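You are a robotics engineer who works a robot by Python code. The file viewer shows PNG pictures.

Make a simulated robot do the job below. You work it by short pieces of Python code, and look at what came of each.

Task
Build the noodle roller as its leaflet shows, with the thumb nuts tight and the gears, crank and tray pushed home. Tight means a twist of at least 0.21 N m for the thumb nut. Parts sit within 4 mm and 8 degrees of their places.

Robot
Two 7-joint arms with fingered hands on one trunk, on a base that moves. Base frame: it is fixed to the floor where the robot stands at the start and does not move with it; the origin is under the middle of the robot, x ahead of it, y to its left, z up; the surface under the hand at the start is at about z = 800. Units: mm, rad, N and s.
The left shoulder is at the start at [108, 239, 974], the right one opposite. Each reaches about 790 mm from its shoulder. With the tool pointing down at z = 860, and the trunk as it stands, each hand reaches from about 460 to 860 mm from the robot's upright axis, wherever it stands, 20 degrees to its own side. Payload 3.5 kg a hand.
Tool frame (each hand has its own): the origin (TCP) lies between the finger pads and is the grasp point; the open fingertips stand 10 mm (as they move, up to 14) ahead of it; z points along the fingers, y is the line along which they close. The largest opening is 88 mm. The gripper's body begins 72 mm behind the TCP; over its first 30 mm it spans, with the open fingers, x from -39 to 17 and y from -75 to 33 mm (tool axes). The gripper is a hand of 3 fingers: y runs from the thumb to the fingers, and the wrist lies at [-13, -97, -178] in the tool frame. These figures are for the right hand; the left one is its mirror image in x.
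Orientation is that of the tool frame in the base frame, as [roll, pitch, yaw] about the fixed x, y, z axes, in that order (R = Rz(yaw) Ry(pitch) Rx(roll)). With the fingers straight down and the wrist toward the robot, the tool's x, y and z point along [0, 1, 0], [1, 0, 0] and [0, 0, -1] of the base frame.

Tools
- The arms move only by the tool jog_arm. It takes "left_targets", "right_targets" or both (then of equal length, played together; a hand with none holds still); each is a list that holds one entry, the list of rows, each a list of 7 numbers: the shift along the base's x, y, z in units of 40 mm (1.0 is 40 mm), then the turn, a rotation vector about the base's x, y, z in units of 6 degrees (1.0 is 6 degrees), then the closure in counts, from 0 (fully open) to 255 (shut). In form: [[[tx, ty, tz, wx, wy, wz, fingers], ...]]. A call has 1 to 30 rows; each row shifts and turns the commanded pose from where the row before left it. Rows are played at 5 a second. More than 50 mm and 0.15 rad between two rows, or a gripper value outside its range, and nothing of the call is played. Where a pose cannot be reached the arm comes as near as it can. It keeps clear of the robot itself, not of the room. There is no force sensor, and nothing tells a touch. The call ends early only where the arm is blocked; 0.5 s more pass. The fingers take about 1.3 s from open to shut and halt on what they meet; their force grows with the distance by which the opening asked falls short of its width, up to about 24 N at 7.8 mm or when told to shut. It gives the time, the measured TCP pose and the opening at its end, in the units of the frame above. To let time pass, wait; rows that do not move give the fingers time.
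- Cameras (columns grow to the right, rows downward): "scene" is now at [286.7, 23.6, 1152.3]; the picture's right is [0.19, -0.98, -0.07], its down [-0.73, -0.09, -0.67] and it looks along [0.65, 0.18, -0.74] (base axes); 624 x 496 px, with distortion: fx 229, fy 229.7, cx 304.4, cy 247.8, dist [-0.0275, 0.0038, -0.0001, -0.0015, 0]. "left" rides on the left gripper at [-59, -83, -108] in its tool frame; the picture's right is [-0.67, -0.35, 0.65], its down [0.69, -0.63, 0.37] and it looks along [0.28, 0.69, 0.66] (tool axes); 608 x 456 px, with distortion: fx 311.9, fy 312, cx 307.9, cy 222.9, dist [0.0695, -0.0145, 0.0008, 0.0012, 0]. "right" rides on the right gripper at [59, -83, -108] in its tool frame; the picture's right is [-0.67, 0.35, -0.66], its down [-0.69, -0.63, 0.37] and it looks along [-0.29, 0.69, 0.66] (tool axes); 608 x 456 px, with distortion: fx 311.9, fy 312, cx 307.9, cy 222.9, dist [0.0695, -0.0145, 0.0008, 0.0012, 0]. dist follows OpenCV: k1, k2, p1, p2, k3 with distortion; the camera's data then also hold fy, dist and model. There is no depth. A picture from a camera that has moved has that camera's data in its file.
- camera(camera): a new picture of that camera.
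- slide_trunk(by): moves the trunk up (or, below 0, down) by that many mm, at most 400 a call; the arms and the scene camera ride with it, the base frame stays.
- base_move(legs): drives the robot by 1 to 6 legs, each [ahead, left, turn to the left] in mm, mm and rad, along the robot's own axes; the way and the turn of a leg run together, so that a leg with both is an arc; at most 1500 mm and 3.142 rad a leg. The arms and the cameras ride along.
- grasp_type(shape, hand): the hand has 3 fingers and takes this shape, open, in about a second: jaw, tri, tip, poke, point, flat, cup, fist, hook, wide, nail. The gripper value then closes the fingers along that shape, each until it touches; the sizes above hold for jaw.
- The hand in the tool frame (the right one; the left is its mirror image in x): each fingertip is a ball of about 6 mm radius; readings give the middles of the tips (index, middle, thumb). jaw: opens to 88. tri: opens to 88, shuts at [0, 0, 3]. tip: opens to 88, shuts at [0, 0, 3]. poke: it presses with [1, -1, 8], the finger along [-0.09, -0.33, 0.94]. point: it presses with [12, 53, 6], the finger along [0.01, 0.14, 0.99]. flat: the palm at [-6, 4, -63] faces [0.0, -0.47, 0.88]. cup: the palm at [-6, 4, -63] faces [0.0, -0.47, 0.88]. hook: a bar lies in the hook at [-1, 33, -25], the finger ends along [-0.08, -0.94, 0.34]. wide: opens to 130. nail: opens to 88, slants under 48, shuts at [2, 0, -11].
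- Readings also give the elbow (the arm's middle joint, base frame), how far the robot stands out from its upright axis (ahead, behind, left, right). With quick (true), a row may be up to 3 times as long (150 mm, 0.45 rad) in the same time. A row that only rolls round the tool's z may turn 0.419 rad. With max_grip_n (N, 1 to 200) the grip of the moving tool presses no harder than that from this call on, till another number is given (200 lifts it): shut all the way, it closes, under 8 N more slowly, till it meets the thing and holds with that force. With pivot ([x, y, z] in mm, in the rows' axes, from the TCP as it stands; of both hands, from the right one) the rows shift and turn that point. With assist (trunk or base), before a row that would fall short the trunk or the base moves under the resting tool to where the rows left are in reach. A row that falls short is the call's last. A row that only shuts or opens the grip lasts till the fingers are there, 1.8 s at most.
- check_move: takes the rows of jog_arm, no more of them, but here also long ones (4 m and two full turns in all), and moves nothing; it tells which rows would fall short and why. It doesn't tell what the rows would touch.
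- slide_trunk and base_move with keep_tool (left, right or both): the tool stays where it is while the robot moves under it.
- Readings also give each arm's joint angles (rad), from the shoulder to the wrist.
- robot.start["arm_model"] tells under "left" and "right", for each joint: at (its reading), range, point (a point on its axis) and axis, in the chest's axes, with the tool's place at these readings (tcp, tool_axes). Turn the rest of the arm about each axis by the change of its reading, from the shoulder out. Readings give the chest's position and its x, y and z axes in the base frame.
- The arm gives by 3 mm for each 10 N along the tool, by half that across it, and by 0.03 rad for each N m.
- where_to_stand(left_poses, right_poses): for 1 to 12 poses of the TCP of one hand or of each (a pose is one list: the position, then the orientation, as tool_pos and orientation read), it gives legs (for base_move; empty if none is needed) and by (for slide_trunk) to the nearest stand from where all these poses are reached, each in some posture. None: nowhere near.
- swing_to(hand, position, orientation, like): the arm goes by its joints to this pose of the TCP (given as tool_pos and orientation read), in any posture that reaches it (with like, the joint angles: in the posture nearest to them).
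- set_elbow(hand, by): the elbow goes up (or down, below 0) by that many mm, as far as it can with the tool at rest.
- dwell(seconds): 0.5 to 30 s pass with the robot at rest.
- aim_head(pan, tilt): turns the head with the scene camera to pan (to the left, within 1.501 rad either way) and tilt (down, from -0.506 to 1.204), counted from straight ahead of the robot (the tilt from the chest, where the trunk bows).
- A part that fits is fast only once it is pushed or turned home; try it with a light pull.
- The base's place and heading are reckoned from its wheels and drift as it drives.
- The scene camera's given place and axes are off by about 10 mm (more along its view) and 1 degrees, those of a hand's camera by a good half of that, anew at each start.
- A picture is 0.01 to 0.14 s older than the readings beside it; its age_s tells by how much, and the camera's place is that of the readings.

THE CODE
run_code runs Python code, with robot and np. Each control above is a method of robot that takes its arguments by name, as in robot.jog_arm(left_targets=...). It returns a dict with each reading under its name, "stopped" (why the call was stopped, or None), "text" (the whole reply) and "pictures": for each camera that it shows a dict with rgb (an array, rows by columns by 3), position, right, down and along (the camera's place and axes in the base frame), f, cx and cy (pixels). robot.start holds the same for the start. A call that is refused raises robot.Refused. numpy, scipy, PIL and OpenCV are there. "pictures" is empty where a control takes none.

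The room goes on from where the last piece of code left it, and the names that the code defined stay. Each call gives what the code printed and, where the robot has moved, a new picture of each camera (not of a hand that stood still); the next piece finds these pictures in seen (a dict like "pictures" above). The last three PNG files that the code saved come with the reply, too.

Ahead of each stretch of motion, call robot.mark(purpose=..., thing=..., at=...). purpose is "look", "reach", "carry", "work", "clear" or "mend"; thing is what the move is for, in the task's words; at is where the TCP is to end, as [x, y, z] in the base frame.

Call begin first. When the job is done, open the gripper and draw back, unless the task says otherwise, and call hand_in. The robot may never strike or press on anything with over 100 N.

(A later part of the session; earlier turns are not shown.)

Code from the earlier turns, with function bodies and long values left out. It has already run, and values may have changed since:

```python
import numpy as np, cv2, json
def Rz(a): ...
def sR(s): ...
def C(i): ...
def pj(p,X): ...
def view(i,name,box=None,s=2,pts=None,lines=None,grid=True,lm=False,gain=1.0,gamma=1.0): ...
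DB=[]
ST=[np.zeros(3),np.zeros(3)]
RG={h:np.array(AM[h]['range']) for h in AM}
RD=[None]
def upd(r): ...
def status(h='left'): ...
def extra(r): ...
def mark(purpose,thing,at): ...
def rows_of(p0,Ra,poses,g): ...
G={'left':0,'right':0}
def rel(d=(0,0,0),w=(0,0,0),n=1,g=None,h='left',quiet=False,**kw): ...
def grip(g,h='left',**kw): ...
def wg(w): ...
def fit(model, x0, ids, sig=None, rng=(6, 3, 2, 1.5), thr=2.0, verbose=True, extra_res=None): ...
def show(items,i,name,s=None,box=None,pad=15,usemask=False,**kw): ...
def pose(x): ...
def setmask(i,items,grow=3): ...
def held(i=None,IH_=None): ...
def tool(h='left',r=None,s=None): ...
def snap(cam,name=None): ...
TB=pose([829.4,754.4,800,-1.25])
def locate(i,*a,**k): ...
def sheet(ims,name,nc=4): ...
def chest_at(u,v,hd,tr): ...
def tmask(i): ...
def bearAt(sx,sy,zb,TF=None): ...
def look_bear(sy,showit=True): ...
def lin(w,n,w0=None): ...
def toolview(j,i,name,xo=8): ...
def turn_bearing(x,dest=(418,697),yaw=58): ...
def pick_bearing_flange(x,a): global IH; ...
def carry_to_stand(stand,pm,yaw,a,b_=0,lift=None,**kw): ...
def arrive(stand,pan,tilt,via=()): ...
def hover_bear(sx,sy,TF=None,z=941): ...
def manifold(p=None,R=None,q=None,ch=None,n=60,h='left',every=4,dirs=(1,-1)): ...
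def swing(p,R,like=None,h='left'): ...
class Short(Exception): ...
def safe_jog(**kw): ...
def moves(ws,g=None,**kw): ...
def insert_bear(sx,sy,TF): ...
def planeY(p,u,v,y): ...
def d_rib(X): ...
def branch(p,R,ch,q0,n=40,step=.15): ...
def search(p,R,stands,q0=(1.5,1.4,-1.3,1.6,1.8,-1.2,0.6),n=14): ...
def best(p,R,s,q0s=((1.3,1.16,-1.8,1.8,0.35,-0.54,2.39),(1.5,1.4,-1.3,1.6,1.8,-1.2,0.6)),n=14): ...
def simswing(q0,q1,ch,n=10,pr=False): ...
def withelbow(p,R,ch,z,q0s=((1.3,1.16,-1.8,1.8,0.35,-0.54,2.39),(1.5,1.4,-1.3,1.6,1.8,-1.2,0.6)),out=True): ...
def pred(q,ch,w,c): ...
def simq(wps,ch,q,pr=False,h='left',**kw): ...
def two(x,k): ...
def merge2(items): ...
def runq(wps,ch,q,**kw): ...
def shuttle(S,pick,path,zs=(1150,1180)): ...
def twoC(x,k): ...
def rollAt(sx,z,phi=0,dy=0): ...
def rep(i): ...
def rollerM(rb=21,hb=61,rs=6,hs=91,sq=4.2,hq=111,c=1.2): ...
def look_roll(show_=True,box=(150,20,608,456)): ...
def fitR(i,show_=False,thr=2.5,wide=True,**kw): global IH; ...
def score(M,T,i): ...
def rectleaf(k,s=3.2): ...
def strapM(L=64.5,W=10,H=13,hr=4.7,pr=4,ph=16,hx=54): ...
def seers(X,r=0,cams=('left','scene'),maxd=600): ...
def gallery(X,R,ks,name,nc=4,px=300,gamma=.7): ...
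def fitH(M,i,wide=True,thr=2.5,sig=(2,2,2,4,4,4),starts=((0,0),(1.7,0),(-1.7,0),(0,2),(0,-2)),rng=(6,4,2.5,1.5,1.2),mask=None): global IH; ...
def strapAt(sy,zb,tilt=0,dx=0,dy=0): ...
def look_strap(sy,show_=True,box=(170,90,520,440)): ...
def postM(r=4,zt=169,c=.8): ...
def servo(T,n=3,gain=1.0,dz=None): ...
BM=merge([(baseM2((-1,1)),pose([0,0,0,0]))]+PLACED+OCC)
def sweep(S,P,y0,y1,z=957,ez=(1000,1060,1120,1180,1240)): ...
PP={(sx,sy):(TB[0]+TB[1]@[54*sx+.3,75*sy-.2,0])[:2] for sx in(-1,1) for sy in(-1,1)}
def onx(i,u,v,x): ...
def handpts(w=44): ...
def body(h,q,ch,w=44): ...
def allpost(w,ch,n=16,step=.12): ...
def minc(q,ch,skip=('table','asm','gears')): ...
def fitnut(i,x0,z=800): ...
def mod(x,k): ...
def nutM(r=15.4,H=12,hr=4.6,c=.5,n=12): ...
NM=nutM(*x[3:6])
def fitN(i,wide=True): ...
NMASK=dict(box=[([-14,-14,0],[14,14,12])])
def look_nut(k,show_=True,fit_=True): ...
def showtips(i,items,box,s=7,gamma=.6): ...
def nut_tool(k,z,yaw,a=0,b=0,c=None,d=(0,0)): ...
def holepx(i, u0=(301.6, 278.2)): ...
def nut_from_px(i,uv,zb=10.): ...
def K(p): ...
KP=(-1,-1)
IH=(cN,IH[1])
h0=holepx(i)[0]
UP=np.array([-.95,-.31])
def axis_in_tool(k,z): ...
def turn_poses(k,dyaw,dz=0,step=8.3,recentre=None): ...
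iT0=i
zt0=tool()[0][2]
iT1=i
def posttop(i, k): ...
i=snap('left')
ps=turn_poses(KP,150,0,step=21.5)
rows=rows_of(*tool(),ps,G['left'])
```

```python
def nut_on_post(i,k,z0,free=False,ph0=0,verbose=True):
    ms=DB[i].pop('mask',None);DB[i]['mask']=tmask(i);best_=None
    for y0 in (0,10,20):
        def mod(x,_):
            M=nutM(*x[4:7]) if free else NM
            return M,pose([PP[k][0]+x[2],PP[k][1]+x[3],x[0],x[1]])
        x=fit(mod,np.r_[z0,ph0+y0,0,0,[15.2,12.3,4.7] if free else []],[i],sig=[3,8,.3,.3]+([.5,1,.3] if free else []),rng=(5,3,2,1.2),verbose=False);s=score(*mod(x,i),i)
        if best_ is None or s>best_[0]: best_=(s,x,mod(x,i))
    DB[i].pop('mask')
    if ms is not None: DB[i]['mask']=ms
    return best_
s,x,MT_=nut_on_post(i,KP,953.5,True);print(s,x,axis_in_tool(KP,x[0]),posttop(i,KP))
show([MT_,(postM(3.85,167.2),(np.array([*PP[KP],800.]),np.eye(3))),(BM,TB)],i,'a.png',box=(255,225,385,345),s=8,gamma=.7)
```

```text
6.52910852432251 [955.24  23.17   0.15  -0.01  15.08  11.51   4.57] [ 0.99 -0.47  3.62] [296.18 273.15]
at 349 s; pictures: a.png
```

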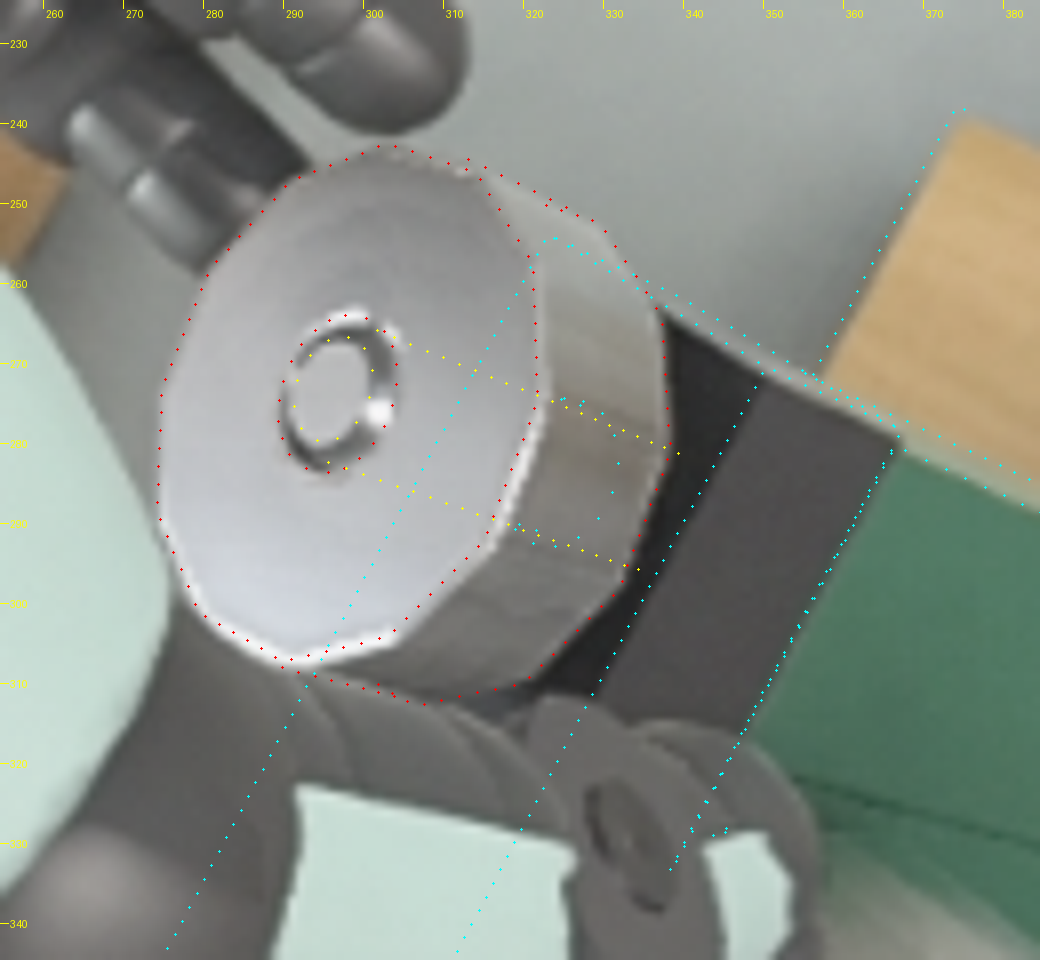

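```python
import inspect
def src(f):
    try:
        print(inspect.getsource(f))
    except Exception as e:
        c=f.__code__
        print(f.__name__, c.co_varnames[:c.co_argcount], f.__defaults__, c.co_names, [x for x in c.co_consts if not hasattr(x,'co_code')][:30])
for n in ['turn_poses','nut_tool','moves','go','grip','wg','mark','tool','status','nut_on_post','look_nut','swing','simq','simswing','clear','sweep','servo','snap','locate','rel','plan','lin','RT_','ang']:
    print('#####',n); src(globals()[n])
```

```text
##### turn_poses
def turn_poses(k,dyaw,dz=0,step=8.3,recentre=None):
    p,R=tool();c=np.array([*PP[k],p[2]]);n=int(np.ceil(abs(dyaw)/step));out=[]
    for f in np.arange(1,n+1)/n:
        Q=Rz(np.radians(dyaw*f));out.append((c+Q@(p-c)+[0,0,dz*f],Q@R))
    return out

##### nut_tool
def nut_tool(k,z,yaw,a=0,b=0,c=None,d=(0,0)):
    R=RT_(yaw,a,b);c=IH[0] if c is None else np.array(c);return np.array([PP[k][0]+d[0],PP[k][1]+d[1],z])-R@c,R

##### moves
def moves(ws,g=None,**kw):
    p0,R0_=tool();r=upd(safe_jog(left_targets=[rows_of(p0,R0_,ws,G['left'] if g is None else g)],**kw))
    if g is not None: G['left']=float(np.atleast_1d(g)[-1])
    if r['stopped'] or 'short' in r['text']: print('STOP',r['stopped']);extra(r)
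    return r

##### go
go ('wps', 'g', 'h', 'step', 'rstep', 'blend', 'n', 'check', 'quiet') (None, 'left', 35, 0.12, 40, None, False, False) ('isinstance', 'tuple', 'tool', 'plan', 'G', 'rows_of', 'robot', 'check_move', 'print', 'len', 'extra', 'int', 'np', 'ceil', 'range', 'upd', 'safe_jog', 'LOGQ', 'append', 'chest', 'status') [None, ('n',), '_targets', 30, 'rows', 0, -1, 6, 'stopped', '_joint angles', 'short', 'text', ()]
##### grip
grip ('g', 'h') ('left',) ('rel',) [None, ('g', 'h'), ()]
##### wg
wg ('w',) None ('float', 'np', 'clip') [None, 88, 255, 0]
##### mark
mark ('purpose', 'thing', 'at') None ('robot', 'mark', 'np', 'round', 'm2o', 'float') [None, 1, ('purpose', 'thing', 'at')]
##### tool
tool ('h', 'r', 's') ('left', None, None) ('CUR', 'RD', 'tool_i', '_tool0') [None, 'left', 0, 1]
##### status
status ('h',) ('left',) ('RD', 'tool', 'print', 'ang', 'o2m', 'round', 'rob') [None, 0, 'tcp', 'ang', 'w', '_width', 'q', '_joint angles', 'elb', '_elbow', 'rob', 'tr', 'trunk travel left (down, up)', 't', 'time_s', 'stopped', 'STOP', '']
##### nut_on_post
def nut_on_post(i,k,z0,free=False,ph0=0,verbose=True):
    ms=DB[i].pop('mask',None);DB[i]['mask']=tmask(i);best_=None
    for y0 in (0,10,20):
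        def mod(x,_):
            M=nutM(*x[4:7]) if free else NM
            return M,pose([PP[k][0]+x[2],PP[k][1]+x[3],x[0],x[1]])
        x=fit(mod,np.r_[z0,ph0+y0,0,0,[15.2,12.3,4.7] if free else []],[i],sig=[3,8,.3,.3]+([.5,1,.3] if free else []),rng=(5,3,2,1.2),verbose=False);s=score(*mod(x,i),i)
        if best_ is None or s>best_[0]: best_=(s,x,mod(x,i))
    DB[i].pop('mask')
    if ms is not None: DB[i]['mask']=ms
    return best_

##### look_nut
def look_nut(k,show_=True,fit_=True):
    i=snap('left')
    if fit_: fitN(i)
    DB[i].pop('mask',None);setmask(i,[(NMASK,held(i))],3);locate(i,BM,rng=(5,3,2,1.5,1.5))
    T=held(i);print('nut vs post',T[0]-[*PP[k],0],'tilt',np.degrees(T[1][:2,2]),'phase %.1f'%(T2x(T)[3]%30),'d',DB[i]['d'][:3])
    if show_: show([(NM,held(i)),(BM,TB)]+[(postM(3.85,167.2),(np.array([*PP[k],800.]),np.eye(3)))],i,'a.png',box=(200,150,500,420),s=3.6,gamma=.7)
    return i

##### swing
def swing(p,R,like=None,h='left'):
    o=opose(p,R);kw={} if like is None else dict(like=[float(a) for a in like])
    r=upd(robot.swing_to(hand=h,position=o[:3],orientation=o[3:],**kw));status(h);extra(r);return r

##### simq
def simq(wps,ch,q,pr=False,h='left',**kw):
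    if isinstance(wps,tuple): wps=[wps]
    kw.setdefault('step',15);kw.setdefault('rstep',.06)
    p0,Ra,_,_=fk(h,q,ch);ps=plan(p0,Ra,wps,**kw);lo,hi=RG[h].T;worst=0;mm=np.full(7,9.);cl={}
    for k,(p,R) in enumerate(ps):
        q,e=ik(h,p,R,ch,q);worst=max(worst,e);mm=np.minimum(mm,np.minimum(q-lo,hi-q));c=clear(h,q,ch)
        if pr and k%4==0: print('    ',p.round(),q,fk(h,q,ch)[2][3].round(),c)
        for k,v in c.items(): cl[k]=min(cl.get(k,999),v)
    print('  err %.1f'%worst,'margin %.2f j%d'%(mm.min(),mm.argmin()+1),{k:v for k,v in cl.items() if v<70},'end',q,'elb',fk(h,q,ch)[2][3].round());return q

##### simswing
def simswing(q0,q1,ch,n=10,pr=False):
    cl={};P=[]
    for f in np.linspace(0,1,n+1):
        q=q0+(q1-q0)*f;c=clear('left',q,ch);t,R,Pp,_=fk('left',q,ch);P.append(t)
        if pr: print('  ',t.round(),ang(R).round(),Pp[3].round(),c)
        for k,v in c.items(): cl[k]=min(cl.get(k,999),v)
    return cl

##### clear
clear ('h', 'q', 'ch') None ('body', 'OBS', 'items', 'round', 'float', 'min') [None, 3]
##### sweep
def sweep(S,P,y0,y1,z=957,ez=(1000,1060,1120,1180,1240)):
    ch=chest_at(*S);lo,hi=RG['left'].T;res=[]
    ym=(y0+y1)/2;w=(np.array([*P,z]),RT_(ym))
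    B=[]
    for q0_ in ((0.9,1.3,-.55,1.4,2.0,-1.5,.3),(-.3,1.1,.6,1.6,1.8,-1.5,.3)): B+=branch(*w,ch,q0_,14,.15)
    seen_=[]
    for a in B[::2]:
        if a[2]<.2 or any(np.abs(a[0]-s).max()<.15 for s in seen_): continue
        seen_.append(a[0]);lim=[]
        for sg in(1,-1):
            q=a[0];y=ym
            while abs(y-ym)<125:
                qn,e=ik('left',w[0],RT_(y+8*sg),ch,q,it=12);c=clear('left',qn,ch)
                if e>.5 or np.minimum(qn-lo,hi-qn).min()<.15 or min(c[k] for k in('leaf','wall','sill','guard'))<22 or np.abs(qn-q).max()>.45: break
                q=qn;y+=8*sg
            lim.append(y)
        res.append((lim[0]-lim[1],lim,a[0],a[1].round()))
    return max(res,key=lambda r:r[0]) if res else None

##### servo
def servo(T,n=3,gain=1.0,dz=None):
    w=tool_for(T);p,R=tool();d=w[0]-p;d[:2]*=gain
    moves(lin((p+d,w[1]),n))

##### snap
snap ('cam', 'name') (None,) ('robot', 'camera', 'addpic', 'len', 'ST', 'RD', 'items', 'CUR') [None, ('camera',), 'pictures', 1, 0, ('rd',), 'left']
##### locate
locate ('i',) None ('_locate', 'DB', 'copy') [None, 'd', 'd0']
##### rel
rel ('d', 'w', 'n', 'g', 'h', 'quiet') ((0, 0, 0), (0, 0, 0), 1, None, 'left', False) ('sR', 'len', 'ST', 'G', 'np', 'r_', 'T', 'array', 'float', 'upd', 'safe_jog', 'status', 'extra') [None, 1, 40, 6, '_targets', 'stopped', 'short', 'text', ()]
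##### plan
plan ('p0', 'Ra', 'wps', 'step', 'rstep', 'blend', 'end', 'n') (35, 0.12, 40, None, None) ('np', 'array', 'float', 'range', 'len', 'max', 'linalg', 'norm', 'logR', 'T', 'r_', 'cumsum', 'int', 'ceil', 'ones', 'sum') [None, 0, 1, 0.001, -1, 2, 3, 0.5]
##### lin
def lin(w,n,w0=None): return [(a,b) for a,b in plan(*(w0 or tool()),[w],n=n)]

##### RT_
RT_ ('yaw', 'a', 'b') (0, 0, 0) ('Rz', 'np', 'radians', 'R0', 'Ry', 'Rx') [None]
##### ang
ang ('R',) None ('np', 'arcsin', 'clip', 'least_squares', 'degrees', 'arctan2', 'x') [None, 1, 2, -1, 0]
at 349 s; pictures: none, as the robot has not moved
```

```python
status();print(KP,PP[KP],IH,G)
p,R=tool();print(R.T@(np.array([*PP[KP],p[2]])-p))
i=snap('left');view(i,'a.png') if False else None
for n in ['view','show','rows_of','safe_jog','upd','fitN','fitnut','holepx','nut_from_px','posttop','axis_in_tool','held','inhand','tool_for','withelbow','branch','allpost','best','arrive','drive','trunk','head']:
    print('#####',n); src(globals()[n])
from PIL import Image
Image.fromarray(DB[i]['rgb']).resize((1216,912),Image.BICUBIC).save('a.png')
```

```text
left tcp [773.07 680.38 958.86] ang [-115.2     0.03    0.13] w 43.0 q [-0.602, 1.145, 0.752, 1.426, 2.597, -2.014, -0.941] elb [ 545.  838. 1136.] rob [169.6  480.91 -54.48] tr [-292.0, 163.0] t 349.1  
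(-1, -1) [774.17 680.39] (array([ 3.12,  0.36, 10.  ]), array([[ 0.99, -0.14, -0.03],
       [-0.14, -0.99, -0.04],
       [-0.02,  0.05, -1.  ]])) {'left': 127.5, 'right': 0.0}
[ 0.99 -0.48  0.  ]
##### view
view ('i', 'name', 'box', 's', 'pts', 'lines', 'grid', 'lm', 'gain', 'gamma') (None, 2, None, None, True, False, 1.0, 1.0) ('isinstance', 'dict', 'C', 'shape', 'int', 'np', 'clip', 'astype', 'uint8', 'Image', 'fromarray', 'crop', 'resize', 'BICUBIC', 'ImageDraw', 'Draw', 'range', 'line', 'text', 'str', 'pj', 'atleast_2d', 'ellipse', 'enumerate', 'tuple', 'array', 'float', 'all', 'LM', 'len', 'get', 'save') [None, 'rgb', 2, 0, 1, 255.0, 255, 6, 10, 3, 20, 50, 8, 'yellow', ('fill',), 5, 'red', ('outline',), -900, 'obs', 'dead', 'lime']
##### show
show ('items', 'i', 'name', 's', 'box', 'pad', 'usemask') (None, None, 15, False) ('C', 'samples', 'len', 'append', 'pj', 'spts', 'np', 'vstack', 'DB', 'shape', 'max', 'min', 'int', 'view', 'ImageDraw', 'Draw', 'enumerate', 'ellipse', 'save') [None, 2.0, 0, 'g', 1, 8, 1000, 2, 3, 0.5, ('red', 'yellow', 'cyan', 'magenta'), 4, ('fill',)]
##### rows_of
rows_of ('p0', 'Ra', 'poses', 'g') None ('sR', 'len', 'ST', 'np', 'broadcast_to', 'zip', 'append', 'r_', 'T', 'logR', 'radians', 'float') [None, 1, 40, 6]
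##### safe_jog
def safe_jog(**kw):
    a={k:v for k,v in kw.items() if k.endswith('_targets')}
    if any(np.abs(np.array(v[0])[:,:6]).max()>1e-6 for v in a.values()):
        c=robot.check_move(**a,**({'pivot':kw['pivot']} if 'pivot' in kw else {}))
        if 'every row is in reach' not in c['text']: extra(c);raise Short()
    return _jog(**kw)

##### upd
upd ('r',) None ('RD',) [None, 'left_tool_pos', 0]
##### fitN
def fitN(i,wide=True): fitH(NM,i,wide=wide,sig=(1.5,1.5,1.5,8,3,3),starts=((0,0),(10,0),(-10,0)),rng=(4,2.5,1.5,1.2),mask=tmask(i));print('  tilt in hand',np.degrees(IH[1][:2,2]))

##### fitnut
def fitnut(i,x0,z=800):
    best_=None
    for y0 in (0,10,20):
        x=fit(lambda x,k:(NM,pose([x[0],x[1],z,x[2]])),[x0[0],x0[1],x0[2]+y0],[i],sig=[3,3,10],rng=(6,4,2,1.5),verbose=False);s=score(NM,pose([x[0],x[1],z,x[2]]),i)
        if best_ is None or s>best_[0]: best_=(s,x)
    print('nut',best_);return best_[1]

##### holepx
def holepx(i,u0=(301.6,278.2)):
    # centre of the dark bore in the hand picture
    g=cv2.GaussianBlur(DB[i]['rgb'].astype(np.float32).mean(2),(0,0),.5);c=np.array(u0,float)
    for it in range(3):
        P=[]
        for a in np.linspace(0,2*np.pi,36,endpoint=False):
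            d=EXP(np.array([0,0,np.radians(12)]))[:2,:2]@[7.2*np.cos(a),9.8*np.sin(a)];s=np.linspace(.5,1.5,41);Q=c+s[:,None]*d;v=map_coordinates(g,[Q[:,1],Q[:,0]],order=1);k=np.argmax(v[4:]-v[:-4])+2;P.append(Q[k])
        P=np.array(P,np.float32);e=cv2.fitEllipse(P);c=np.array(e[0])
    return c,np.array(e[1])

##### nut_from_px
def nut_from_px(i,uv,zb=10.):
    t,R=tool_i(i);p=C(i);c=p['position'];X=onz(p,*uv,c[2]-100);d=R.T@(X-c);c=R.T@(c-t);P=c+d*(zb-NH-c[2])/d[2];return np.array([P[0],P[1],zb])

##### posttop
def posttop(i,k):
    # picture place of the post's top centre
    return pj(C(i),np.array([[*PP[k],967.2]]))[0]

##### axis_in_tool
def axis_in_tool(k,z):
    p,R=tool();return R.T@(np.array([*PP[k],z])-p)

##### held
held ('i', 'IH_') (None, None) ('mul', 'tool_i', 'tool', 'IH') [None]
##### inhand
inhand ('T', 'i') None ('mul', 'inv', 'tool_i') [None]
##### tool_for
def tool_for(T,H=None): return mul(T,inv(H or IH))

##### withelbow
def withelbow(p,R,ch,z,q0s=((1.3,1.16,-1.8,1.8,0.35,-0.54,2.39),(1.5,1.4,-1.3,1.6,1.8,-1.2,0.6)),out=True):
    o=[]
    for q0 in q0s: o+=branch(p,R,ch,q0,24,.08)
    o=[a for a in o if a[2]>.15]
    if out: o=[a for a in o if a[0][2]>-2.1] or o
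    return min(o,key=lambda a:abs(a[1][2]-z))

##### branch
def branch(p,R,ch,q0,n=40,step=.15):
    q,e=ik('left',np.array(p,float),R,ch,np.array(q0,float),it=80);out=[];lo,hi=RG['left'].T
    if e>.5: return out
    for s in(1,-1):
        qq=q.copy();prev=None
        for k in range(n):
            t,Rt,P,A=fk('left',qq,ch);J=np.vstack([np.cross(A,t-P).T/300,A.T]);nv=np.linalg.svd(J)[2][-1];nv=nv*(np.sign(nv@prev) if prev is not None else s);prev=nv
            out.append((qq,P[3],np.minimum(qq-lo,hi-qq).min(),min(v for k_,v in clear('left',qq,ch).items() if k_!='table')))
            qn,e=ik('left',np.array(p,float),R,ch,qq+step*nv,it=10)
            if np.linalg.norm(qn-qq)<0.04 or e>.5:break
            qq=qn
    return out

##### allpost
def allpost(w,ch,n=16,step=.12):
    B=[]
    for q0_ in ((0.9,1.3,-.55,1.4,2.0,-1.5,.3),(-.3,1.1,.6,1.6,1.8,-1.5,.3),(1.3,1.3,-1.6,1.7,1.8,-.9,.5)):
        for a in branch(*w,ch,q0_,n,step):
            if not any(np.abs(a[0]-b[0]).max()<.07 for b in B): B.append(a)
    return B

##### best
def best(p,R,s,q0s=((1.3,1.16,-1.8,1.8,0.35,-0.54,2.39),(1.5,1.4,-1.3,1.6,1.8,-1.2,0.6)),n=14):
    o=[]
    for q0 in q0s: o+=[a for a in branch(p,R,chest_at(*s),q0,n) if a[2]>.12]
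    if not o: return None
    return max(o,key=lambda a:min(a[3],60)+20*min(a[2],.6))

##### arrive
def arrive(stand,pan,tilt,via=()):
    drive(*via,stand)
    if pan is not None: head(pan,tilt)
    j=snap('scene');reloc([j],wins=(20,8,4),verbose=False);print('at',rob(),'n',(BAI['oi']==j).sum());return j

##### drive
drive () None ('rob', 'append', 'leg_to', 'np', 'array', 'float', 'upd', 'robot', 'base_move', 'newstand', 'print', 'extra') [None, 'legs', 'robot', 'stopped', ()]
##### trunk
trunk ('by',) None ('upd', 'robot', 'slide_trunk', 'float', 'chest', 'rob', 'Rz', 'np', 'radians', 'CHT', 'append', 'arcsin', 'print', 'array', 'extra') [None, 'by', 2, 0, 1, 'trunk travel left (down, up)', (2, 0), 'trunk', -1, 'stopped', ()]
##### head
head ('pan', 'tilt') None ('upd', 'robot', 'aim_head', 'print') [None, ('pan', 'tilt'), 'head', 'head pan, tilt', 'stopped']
at 349 s; pictures: a.png
```

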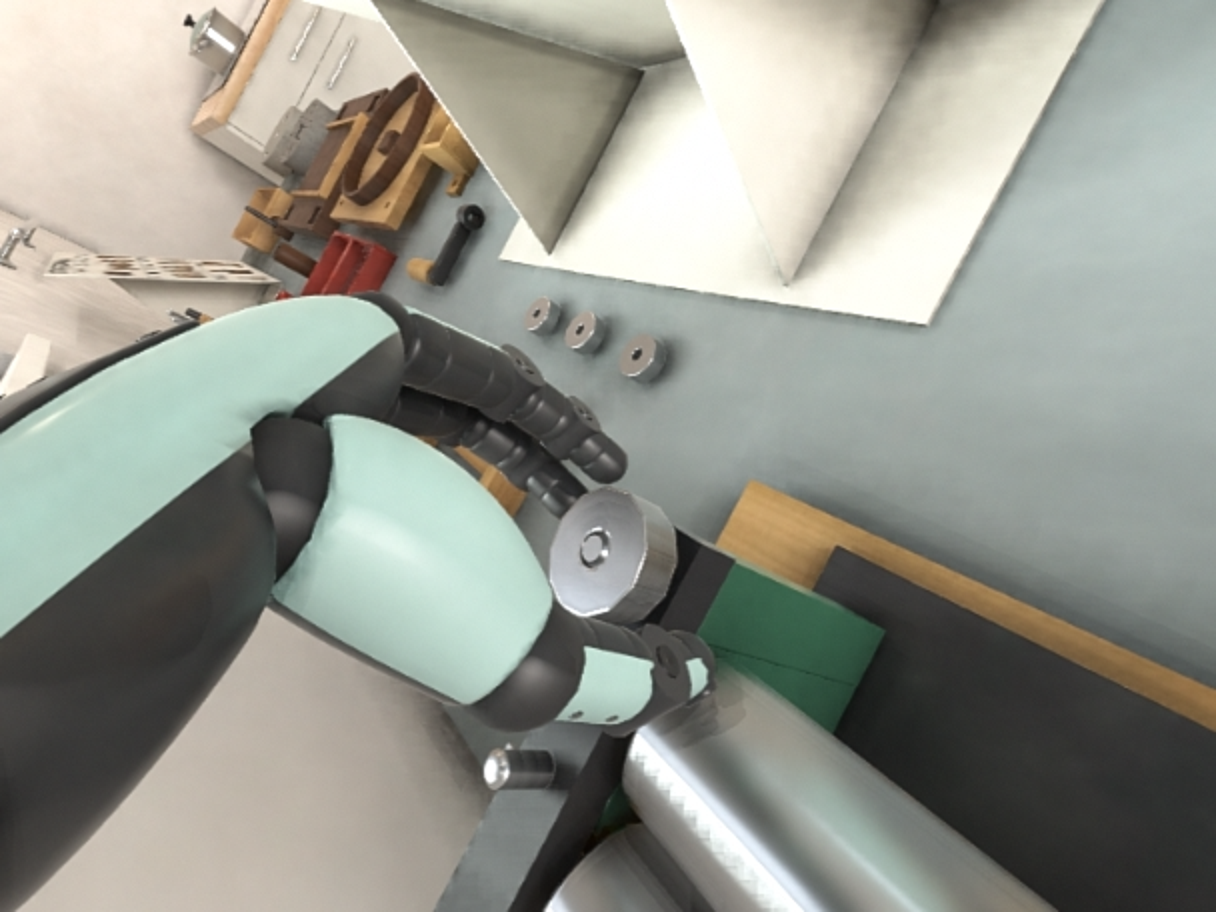

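```python
i0=snap('left');locate(i0,BM,rng=(5,3,2,1.5,1.5));r0=nut_on_post(i0,KP,954.5);print(r0[0],r0[1])
def spin_rows(k,segs,c_tool=None):
    # segs: list of (dyaw,g,nrows); pure rolls about the post's axis (by pivot)
    p,R=tool();Q=sR(len(ST)-1)
    piv=Q.T@(np.array([*PP[k],p[2]])-p);rows=[]
    for dy,g,n in segs:
        for j in range(n): rows.append([0,0,0,0,0,dy/n/6,float(g)])
    return rows,[float(a) for a in piv]
def spin(k,segs,**kw):
    rows,piv=spin_rows(k,segs)
    r=upd(safe_jog(left_targets=[rows],pivot=piv,**kw));G['left']=rows[-1][6]
    if r['stopped'] or 'short' in r['text']: print('STOP',r['stopped']);extra(r)
    status();return r
print(sR(len(ST)-1))
rows,piv=spin_rows(KP,[(155,wg(44),7)]);print(piv, rows_of(*tool(),[(np.array([*PP[KP],tool()[0][2]]),tool()[1])],0))
mark('work','thumb nut',[*PP[KP],958.5])
try:
    r=spin(KP,[(155,wg(44),7)])
except robot.Refused as e: print('refused',e)
```

```text
fit [ 1.9  -0.07  0.75 -0.03  0.02 -0.09] n [343] med 0.18 sd [0.15 0.16 0.2  0.05 0.04 0.04]
5.4908623695373535 [954.46  -2.79   0.19  -0.05]
[[ 0.98  0.2   0.  ]
 [-0.2   0.98  0.  ]
 [ 0.    0.    1.  ]]
[1.1146565273054738, 0.21310408726859728, 0.0] [[0.027866413182636846, 0.005327602181714932, 0.0, 0.0, 0.0, 0.0, 0.0]]
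left tcp [775.09 678.7  959.5 ] ang [39.67 -0.46 -0.02] w 43.0 q [-0.667, 1.011, 0.665, 2.169, 1.325, -2.147, 2.34] elb [ 511.  853. 1117.] rob [169.58 480.81 -54.48] tr [-292.0, 163.0] t 351.0
at 351 s; pictures: scene, left
```

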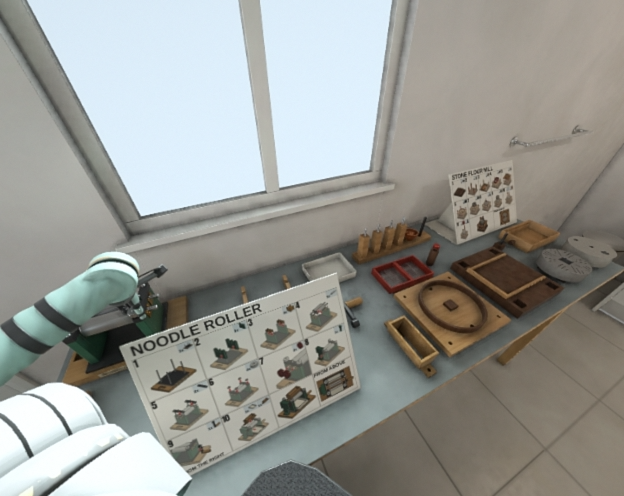

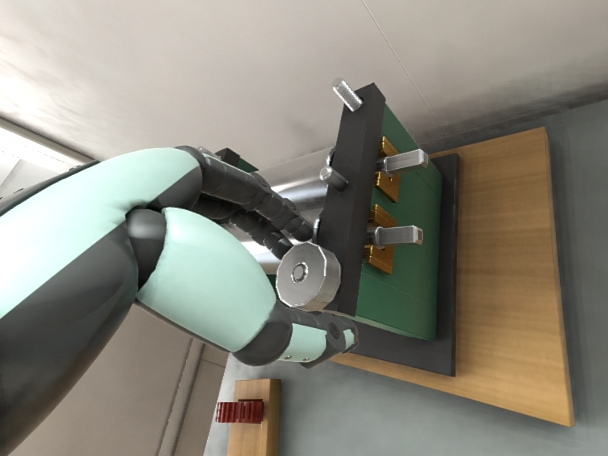

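```python
i1=snap('left');locate(i1,BM,rng=(5,3,2,1.5,1.5));r1=nut_on_post(i1,KP,954.5);print(r1[0],r1[1],axis_in_tool(KP,958))
r=spin(KP,[(0,255,1)],max_grip_n=9)
r=spin(KP,[(0,255,1),(-155,255,9)])
i2=snap('left');locate(i2,BM,rng=(5,3,2,1.5,1.5));r2=nut_on_post(i2,KP,954.);print(r2[0],r2[1],axis_in_tool(KP,958))
show([r2[2],(postM(3.85,167.2),(np.array([*PP[KP],800.]),np.eye(3)))],i2,'a.png',box=(230,200,400,360),s=5,gamma=.7)
```

```text
fit [ 0.36  0.02  1.24 -0.02 -0.03 -0.04] n [763] med 0.34 sd [0.12 0.17 0.14 0.04 0.04 0.03]
7.938157558441162 [954.33  -4.37   0.03   0.06] [0.61 0.02 1.31]
left tcp [774.06 680.14 961.8 ] ang [39.67 -0.46 -0.03] w 23.6 q [-0.667, 1.012, 0.663, 2.169, 1.326, -2.149, 2.34] elb [ 513.  851. 1115.] rob [169.58 480.81 -54.48] tr [-292.0, 163.0] t 352.3  
left tcp [774.33 680.49 961.8 ] ang [-115.6    -0.23    0.03] w 23.0 q [-0.618, 1.173, 0.731, 1.41, 2.618, -1.986, -0.969] elb [ 551.  839. 1145.] rob [169.48 480.83 -54.48] tr [-292.0, 163.0] t 354.8  
fit [ 2.23 -1.18  0.11  0.08  0.01 -0.22] n [363] med 0.22 sd [0.15 0.17 0.3  0.05 0.04 0.04]
5.132678985595703 [954.04  23.55  -0.43  -0.04] [ 1.31 -0.19  1.98]
at 355 s; pictures: scene, left, a.png
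```

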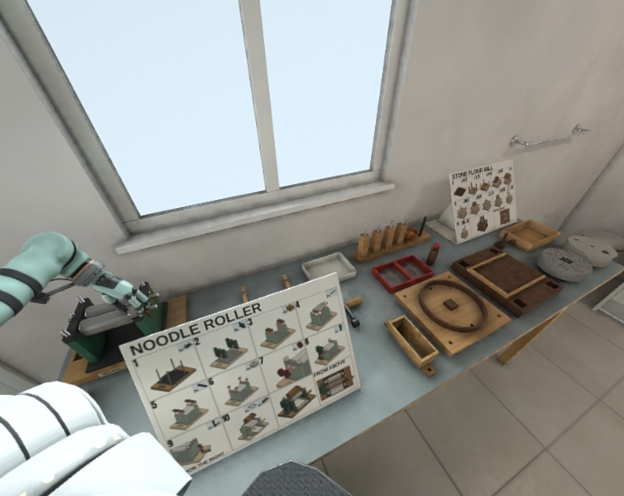

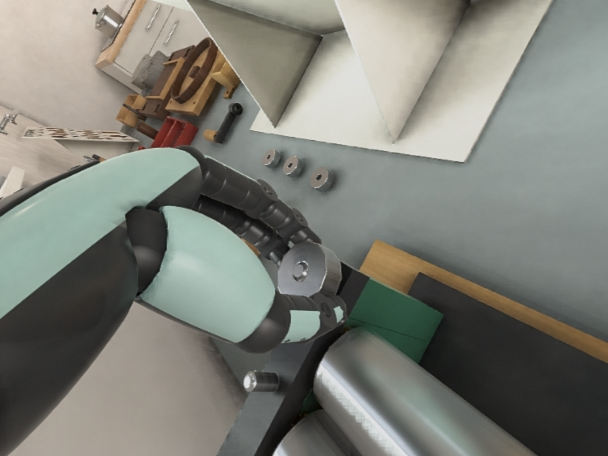

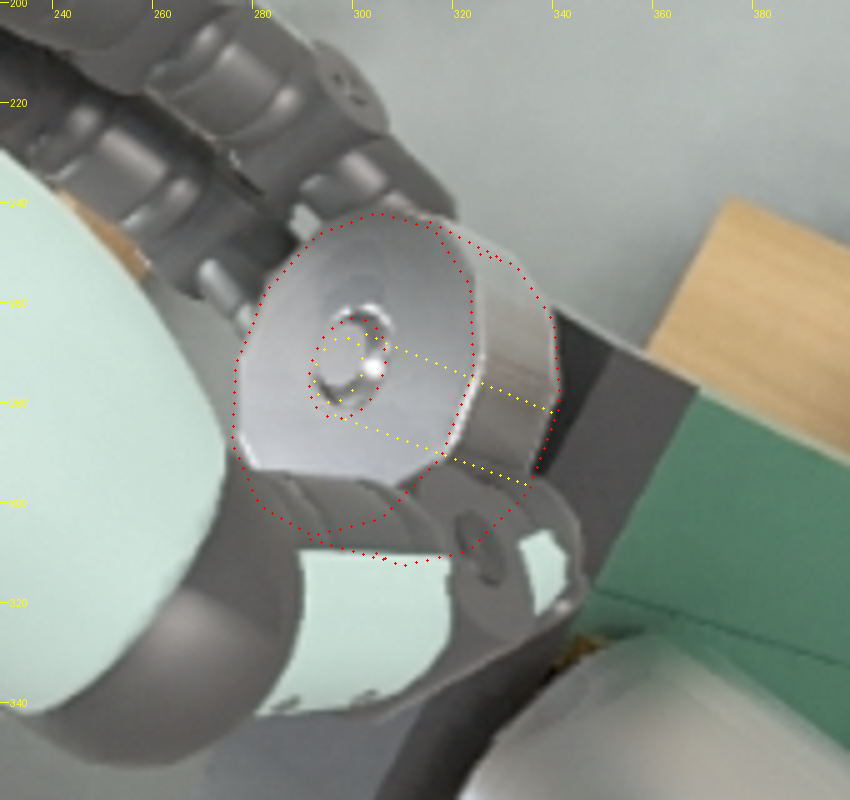

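```python
print(RG['left'].T)
OP=wg(44)
def cycle(k,dy=155,nb=7,nf=8,**kw):
    return spin(k,[(0,OP,1),(dy,OP,nb),(0,OP,1),(0,255,1),(-dy,255,nf)],**kw)
def meas(k,z0,sh=False):
    i=snap('left');locate(i,BM,rng=(5,3,2,1.5,1.5));r=nut_on_post(i,k,z0);print('  nut z %.2f ph %.1f'%(r[1][0],r[1][1]%30),r[1][2:],'sc %.1f'%r[0],'axis',axis_in_tool(k,958),'tcp',tool()[0],'pic',i)
    if sh: show([r[2],(postM(3.85,167.2),(np.array([*PP[k],800.]),np.eye(3)))],i,'a.png',box=(230,200,400,360),s=5,gamma=.7)
    return r[1][0],i
zz=954.
for n in range(2):
    r=cycle(KP);zz,i=meas(KP,zz-.5,True)
```

```text
[[-1.15 -0.4  -2.57  0.03 -2.86 -2.86 -3.  ]
 [ 2.97  2.57  2.57  2.51  2.86  2.86  3.  ]]
left tcp [772.43 679.66 960.8 ] ang [-115.2     0.11   -0.03] w 20.5 q [-0.637, 1.176, 0.719, 1.417, 2.608, -1.946, -0.997] elb [ 547.  844. 1152.] rob [169.48 480.83 -54.48] tr [-292.0, 163.0] t 360.8  
fit [ 1.11 -1.61 -0.65  0.03  0.05 -0.21] n [344] med 0.20 sd [0.15 0.17 0.26 0.05 0.04 0.04]
  nut z 953.11 ph 0.3 [-0.33 -0.02] sc 4.7 axis [ 2.34 -1.37  0.99] tcp [771.48 680.14 958.99] pic 187
left tcp [769.69 678.29 960.9 ] ang [-115.66    0.17   -0.21] w 22.3 q [-0.646, 1.185, 0.728, 1.419, 2.627, -1.95, -0.998] elb [ 548.  840. 1150.] rob [169.48 480.83 -54.48] tr [-292.0, 163.0] t 367.8  
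fit [ 1.51 -1.24 -1.32  0.03  0.08 -0.06] n [342] med 0.13 sd [0.15 0.17 0.25 0.05 0.04 0.04]
  nut z 952.89 ph 0.7 [-0.32 -0.03] sc 4.6 axis [ 3.75 -2.64  2.59] tcp [769.65 679.63 960.6 ] pic 188
at 368 s; pictures: scene, a.png
```

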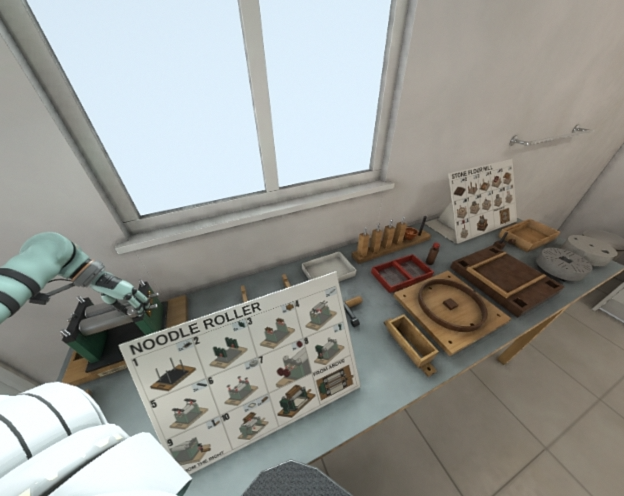

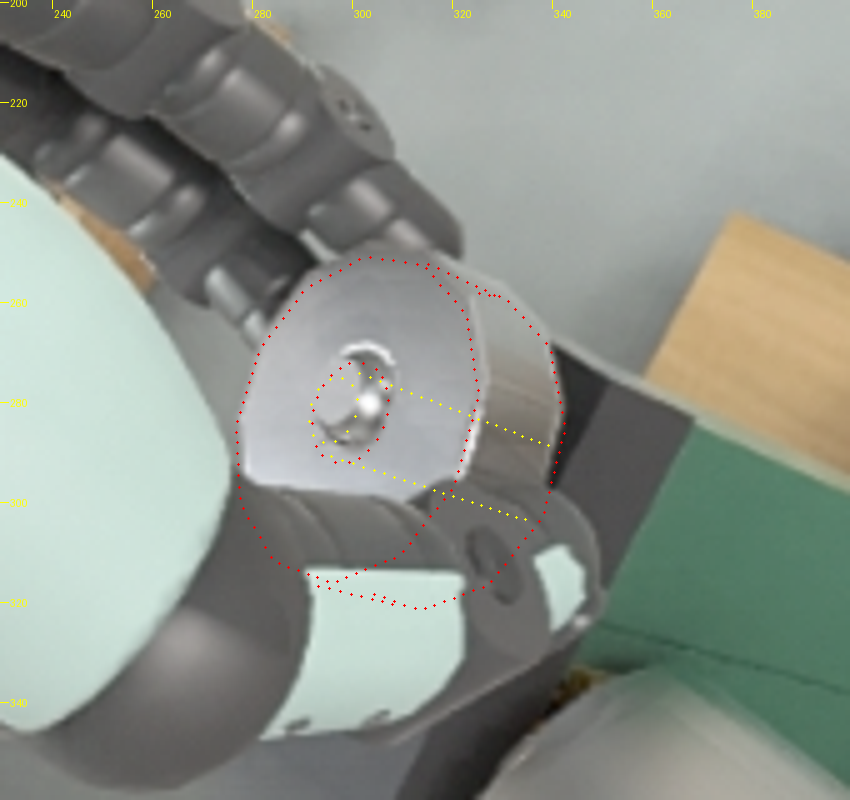

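```python
r=spin(KP,[(0,OP,1)]);zz,i=meas(KP,zz,True)
```

```text
left tcp [774.64 679.   959.8 ] ang [-115.6     0.06   -0.03] w 44.5 q [-0.642, 1.19, 0.724, 1.412, 2.625, -1.953, -0.998] elb [ 551.  838. 1149.] rob [169.6  480.91 -54.48] tr [-292.0, 163.0] t 369.2  
fit [ 1.49 -1.01 -1.38  0.04  0.06 -0.09] n [322] med 0.18 sd [0.16 0.17 0.28 0.05 0.04 0.04]
  nut z 953.15 ph 1.1 [-0.6  -0.06] sc 5.2 axis [1.43 0.3  2.69] tcp [773.02 681.28 960.69] pic 189
at 369 s; pictures: scene, left, a.png
```

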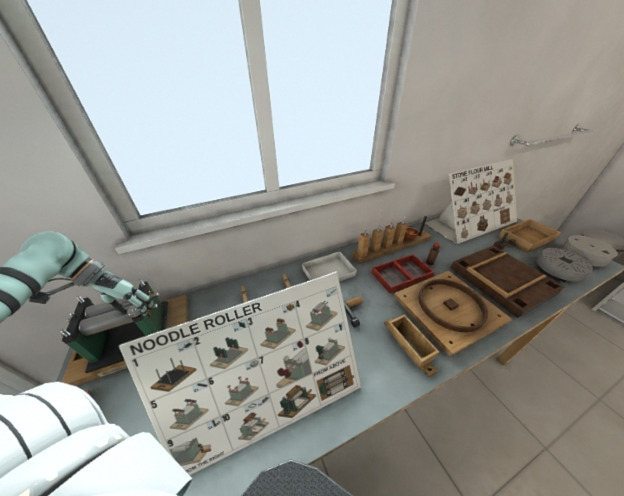

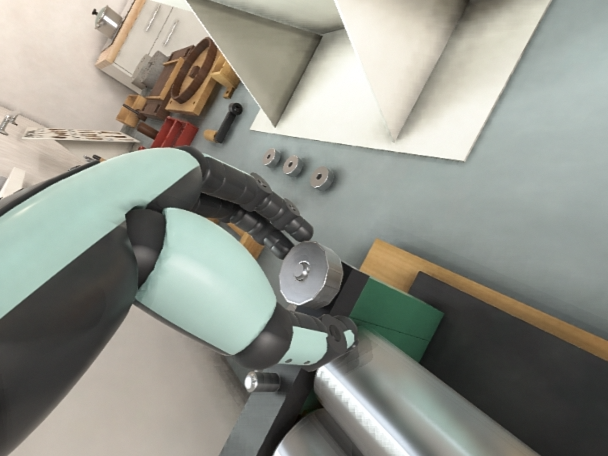

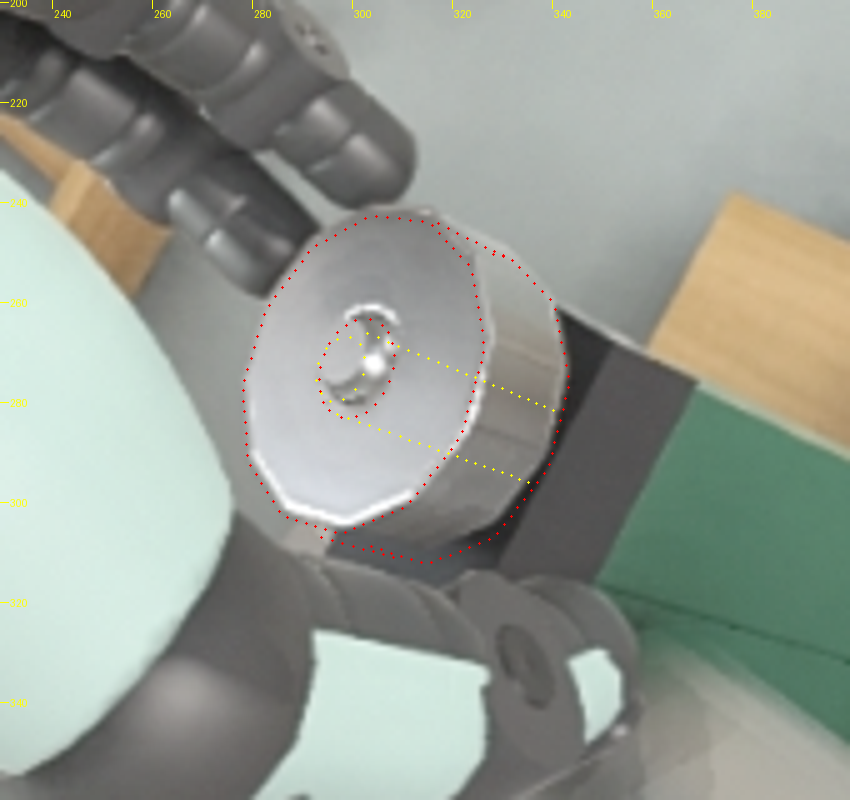

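```python
PIVT=np.array([1.1,-.2,0])
def spin_rows(k,segs,c_tool=None):
    p,R=tool();Q=sR(len(ST)-1);v=R@PIVT;v[2]=0
    piv=Q.T@v;rows=[]
    for dy,g,n in segs:
        for j in range(n): rows.append([0,0,0,0,0,dy/n/6,float(g)])
    return rows,[float(a) for a in piv]
def cycle(k,db=167.5,df=167.5,**kw):
    return spin(k,[(db,OP,int(np.ceil(db/23.95))),(0,255,1),(-df,255,int(np.ceil(df/21.))),(0,OP,1)],**kw)
r=cycle(KP,163,167.5);zz,i=meas(KP,zz-.5)
for n in range(2):
    r=cycle(KP);zz,i=meas(KP,zz-.5,True)
```

```text
left tcp [773.22 680.52 960.2 ] ang [-119.79   -0.11    0.03] w 44.5 q [-0.607, 1.201, 0.696, 1.382, 2.653, -2.025, -1.023] elb [ 557.  837. 1152.] rob [169.6  480.91 -54.48] tr [-292.0, 163.0] t 375.1  
fit [ 0.5  -1.04 -0.36 -0.01  0.05 -0.04] n [281] med 0.13 sd [0.15 0.18 0.27 0.05 0.04 0.04]
  nut z 952.46 ph 22.3 [-0.39 -0.02] sc 4.1 axis [2.22 0.1  1.92] tcp [772.31 681.58 959.92] pic 190
left tcp [773.98 680.26 961.  ] ang [-119.67   -0.     -0.15] w 43.3 q [-0.616, 1.206, 0.698, 1.386, 2.66, -2.014, -1.026] elb [ 555.  836. 1150.] rob [169.58 480.81 -54.48] tr [-292.0, 163.0] t 381.1  
fit [ 1.74 -0.45  0.49 -0.03  0.08  0.05] n [336] med 0.16 sd [0.13 0.16 0.19 0.05 0.04 0.04]
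  nut z 952.14 ph 11.3 [ 0.17 -0.02] sc 5.2 axis [-0.49 -0.19  1.38] tcp [774.51 679.98 959.38] pic 191
left tcp [774.14 681.04 961.2 ] ang [-119.67   -0.29   -0.02] w 42.9 q [-0.604, 1.197, 0.702, 1.386, 2.653, -2.033, -1.007] elb [ 559.  835. 1149.] rob [169.58 480.81 -54.48] tr [-292.0, 163.0] t 386.5  
fit [ 1.   -1.92 -0.48  0.09  0.04 -0.08] n [284] med 0.13 sd [0.15 0.18 0.28 0.05 0.04 0.04]
  nut z 951.32 ph 28.2 [-0.37 -0.01] sc 4.4 axis [ 2.26 -0.06  2.69] tcp [772.2  681.44 960.7 ] pic 192
at 387 s; pictures: scene, left, a.png
```

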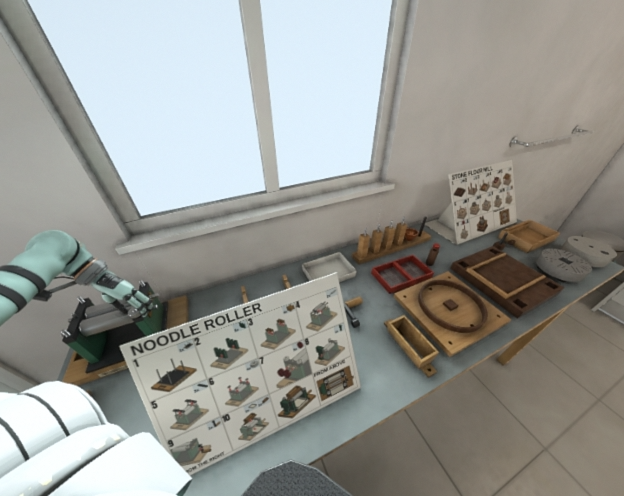

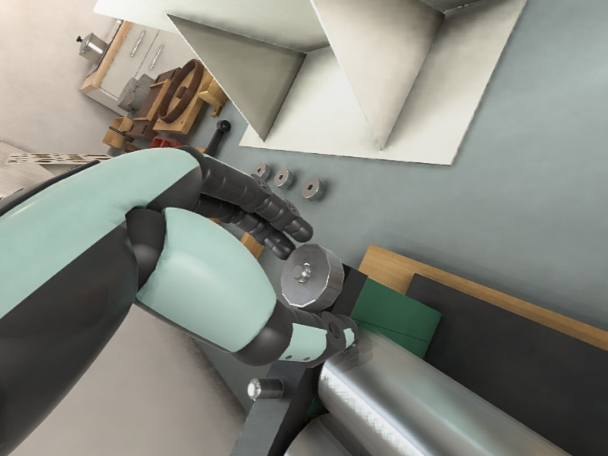

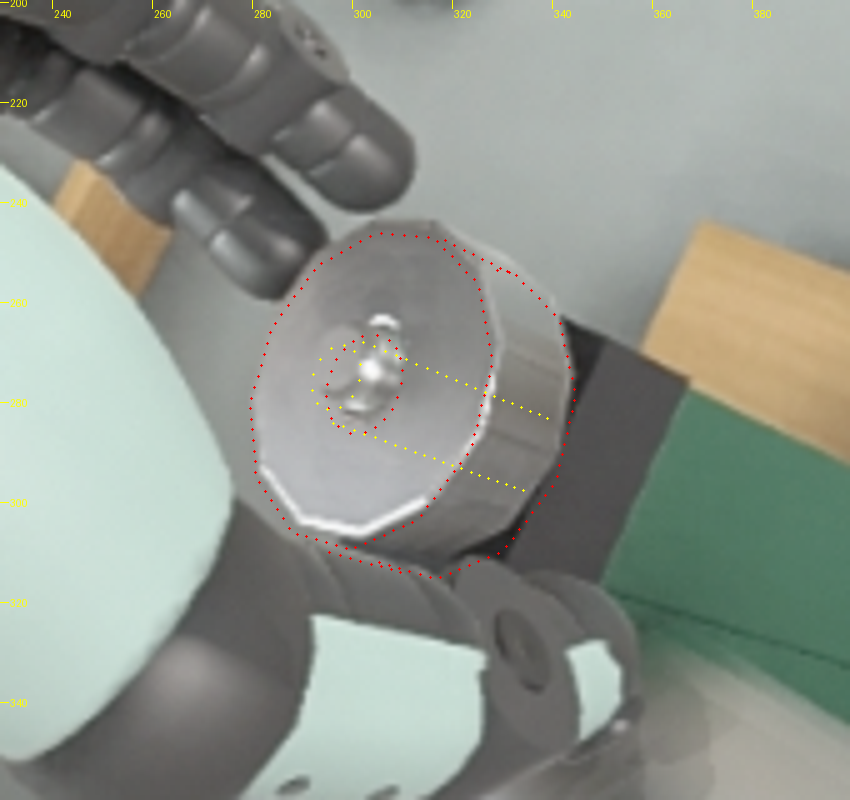

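```python
def spin_rows(k,segs):
    p,R=tool();Q=sR(len(ST)-1);v=R@PIVT;v[2]=0
    piv=Q.T@v;rows=[]
    for s in segs:
        dy,g,n=s[:3];d=Q.T@np.array(s[3],float)/40/n if len(s)>3 else np.zeros(3)
        for j in range(n): rows.append([*map(float,d),0,0,dy/n/6,float(g)])
    return rows,[float(a) for a in piv]
def cycle(k,db=167.5,df=167.5,d=None,**kw):
    s=[]
    if d is not None: s=[(8,OP,1,d)];db-=8
    return spin(k,s+[(db,OP,int(np.ceil(db/23.95))),(0,255,1),(-df,255,int(np.ceil(df/21.))),(0,OP,1)],**kw)
for n in range(5):
    r=cycle(KP,d=(0,0,-2) if n==0 else None);zz,i=meas(KP,zz-.5,True)
```

```text
left tcp [772.84 680.19 958.5 ] ang [-120.02   -0.06   -0.09] w 43.8 q [-0.611, 1.206, 0.679, 1.379, 2.649, -2.004, -1.045] elb [ 555.  839. 1152.] rob [169.6  480.91 -54.48] tr [-292.0, 163.0] t 392.2  
fit [ 1.78 -1.52 -0.91  0.09  0.07 -0.  ] n [282] med 0.15 sd [0.16 0.17 0.28 0.05 0.04 0.04]
  nut z 951.26 ph 20.4 [-0.33  0.02] sc 4.4 axis [ 2.23 -0.2  -0.31] tcp [772.14 681.33 957.7 ] pic 193
left tcp [774.54 679.53 957.9 ] ang [-119.79   -0.23   -0.26] w 42.3 q [-0.616, 1.21, 0.688, 1.381, 2.658, -2.005, -1.038] elb [ 557.  835. 1151.] rob [169.6  480.91 -54.48] tr [-292.0, 163.0] t 398.1  
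fit [ 1.91 -0.8   1.22  0.08 -0.05 -0.14] n [278] med 0.21 sd [0.17 0.17 0.28 0.05 0.05 0.04]
  nut z 949.34 ph 12.7 [-0.51  0.  ] sc 4.1 axis [ 1.41 -0.65 -2.2 ] tcp [772.61 680.51 955.81] pic 194
left tcp [774.73 680.92 958.9 ] ang [-119.67   -0.29    0.03] w 42.8 q [-0.607, 1.203, 0.689, 1.381, 2.649, -2.014, -1.026] elb [ 553.  835. 1148.] rob [169.6  480.91 -54.48] tr [-292.0, 163.0] t 403.6  
fit [ 1.44  0.02  0.53 -0.   -0.04 -0.09] n [326] med 0.18 sd [0.15 0.17 0.19 0.05 0.04 0.04]
  nut z 949.70 ph 27.6 [ 0.09 -0.11] sc 4.9 axis [-0.18  0.6  -1.18] tcp [774.61 680.83 956.82] pic 195
left tcp [774.67 680.63 958.8 ] ang [-120.02   -0.06   -0.03] w 42.8 q [-0.593, 1.194, 0.682, 1.379, 2.639, -2.023, -1.028] elb [ 559.  834. 1151.] rob [169.58 480.81 -54.48] tr [-292.0, 163.0] t 409.9  
fit [ 1.79 -0.23 -0.18  0.01 -0.01 -0.02] n [276] med 0.16 sd [0.16 0.18 0.27 0.05 0.04 0.05]
  nut z 950.51 ph 5.2 [ 0.09 -0.08] sc 5.1 axis [0.38 0.7  0.49] tcp [774.19 681.19 958.49] pic 196
left tcp [774.72 679.9  957.7 ] ang [-119.73   -0.23    0.03] w 43.9 q [-0.6, 1.197, 0.7, 1.382, 2.649, -2.032, -1.014] elb [ 556.  834. 1145.] rob [169.5  480.93 -54.48] tr [-292.0, 163.0] t 415.8  
fit [ 1.9  -0.86  0.61  0.06  0.   -0.15] n [282] med 0.18 sd [0.17 0.18 0.26 0.05 0.05 0.04]
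  nut z 949.39 ph 16.4 [-0.39 -0.  ] sc 4.2 axis [ 0.96 -0.52 -1.91] tcp [773.06 680.41 956.09] pic 197
at 416 s; pictures: scene, a.png
```

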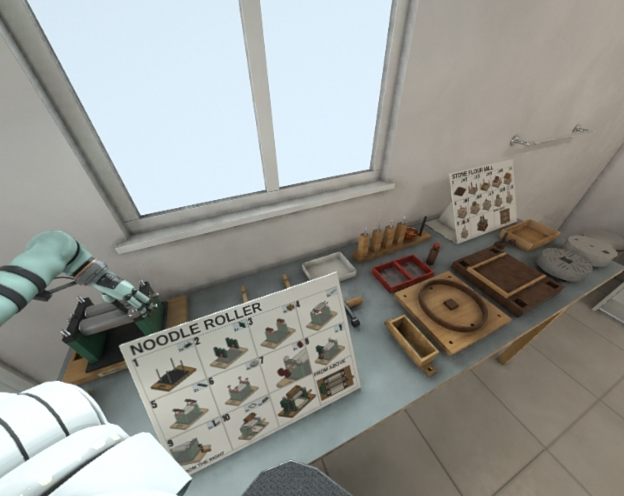

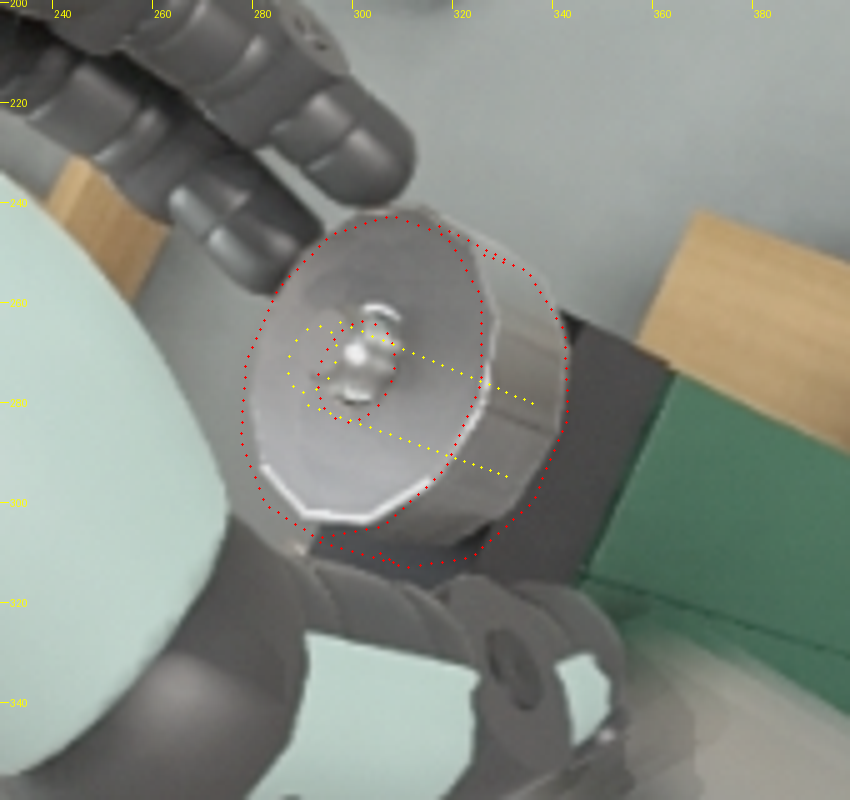

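```python
ids=[184,189,190,191,192,193,194,195,196,197]
W=Image.new('RGB',(5*380,2*380))
for n,i in enumerate(ids):
    im=Image.fromarray(DB[i]['rgb']).crop((272,235,348,311)).resize((380,380),Image.LANCZOS);W.paste(im,((n%5)*380,(n//5)*380))
W.save('a.png');print(i0,i1,i2)
```

```text
184 185 186
at 416 s; pictures: a.png
```

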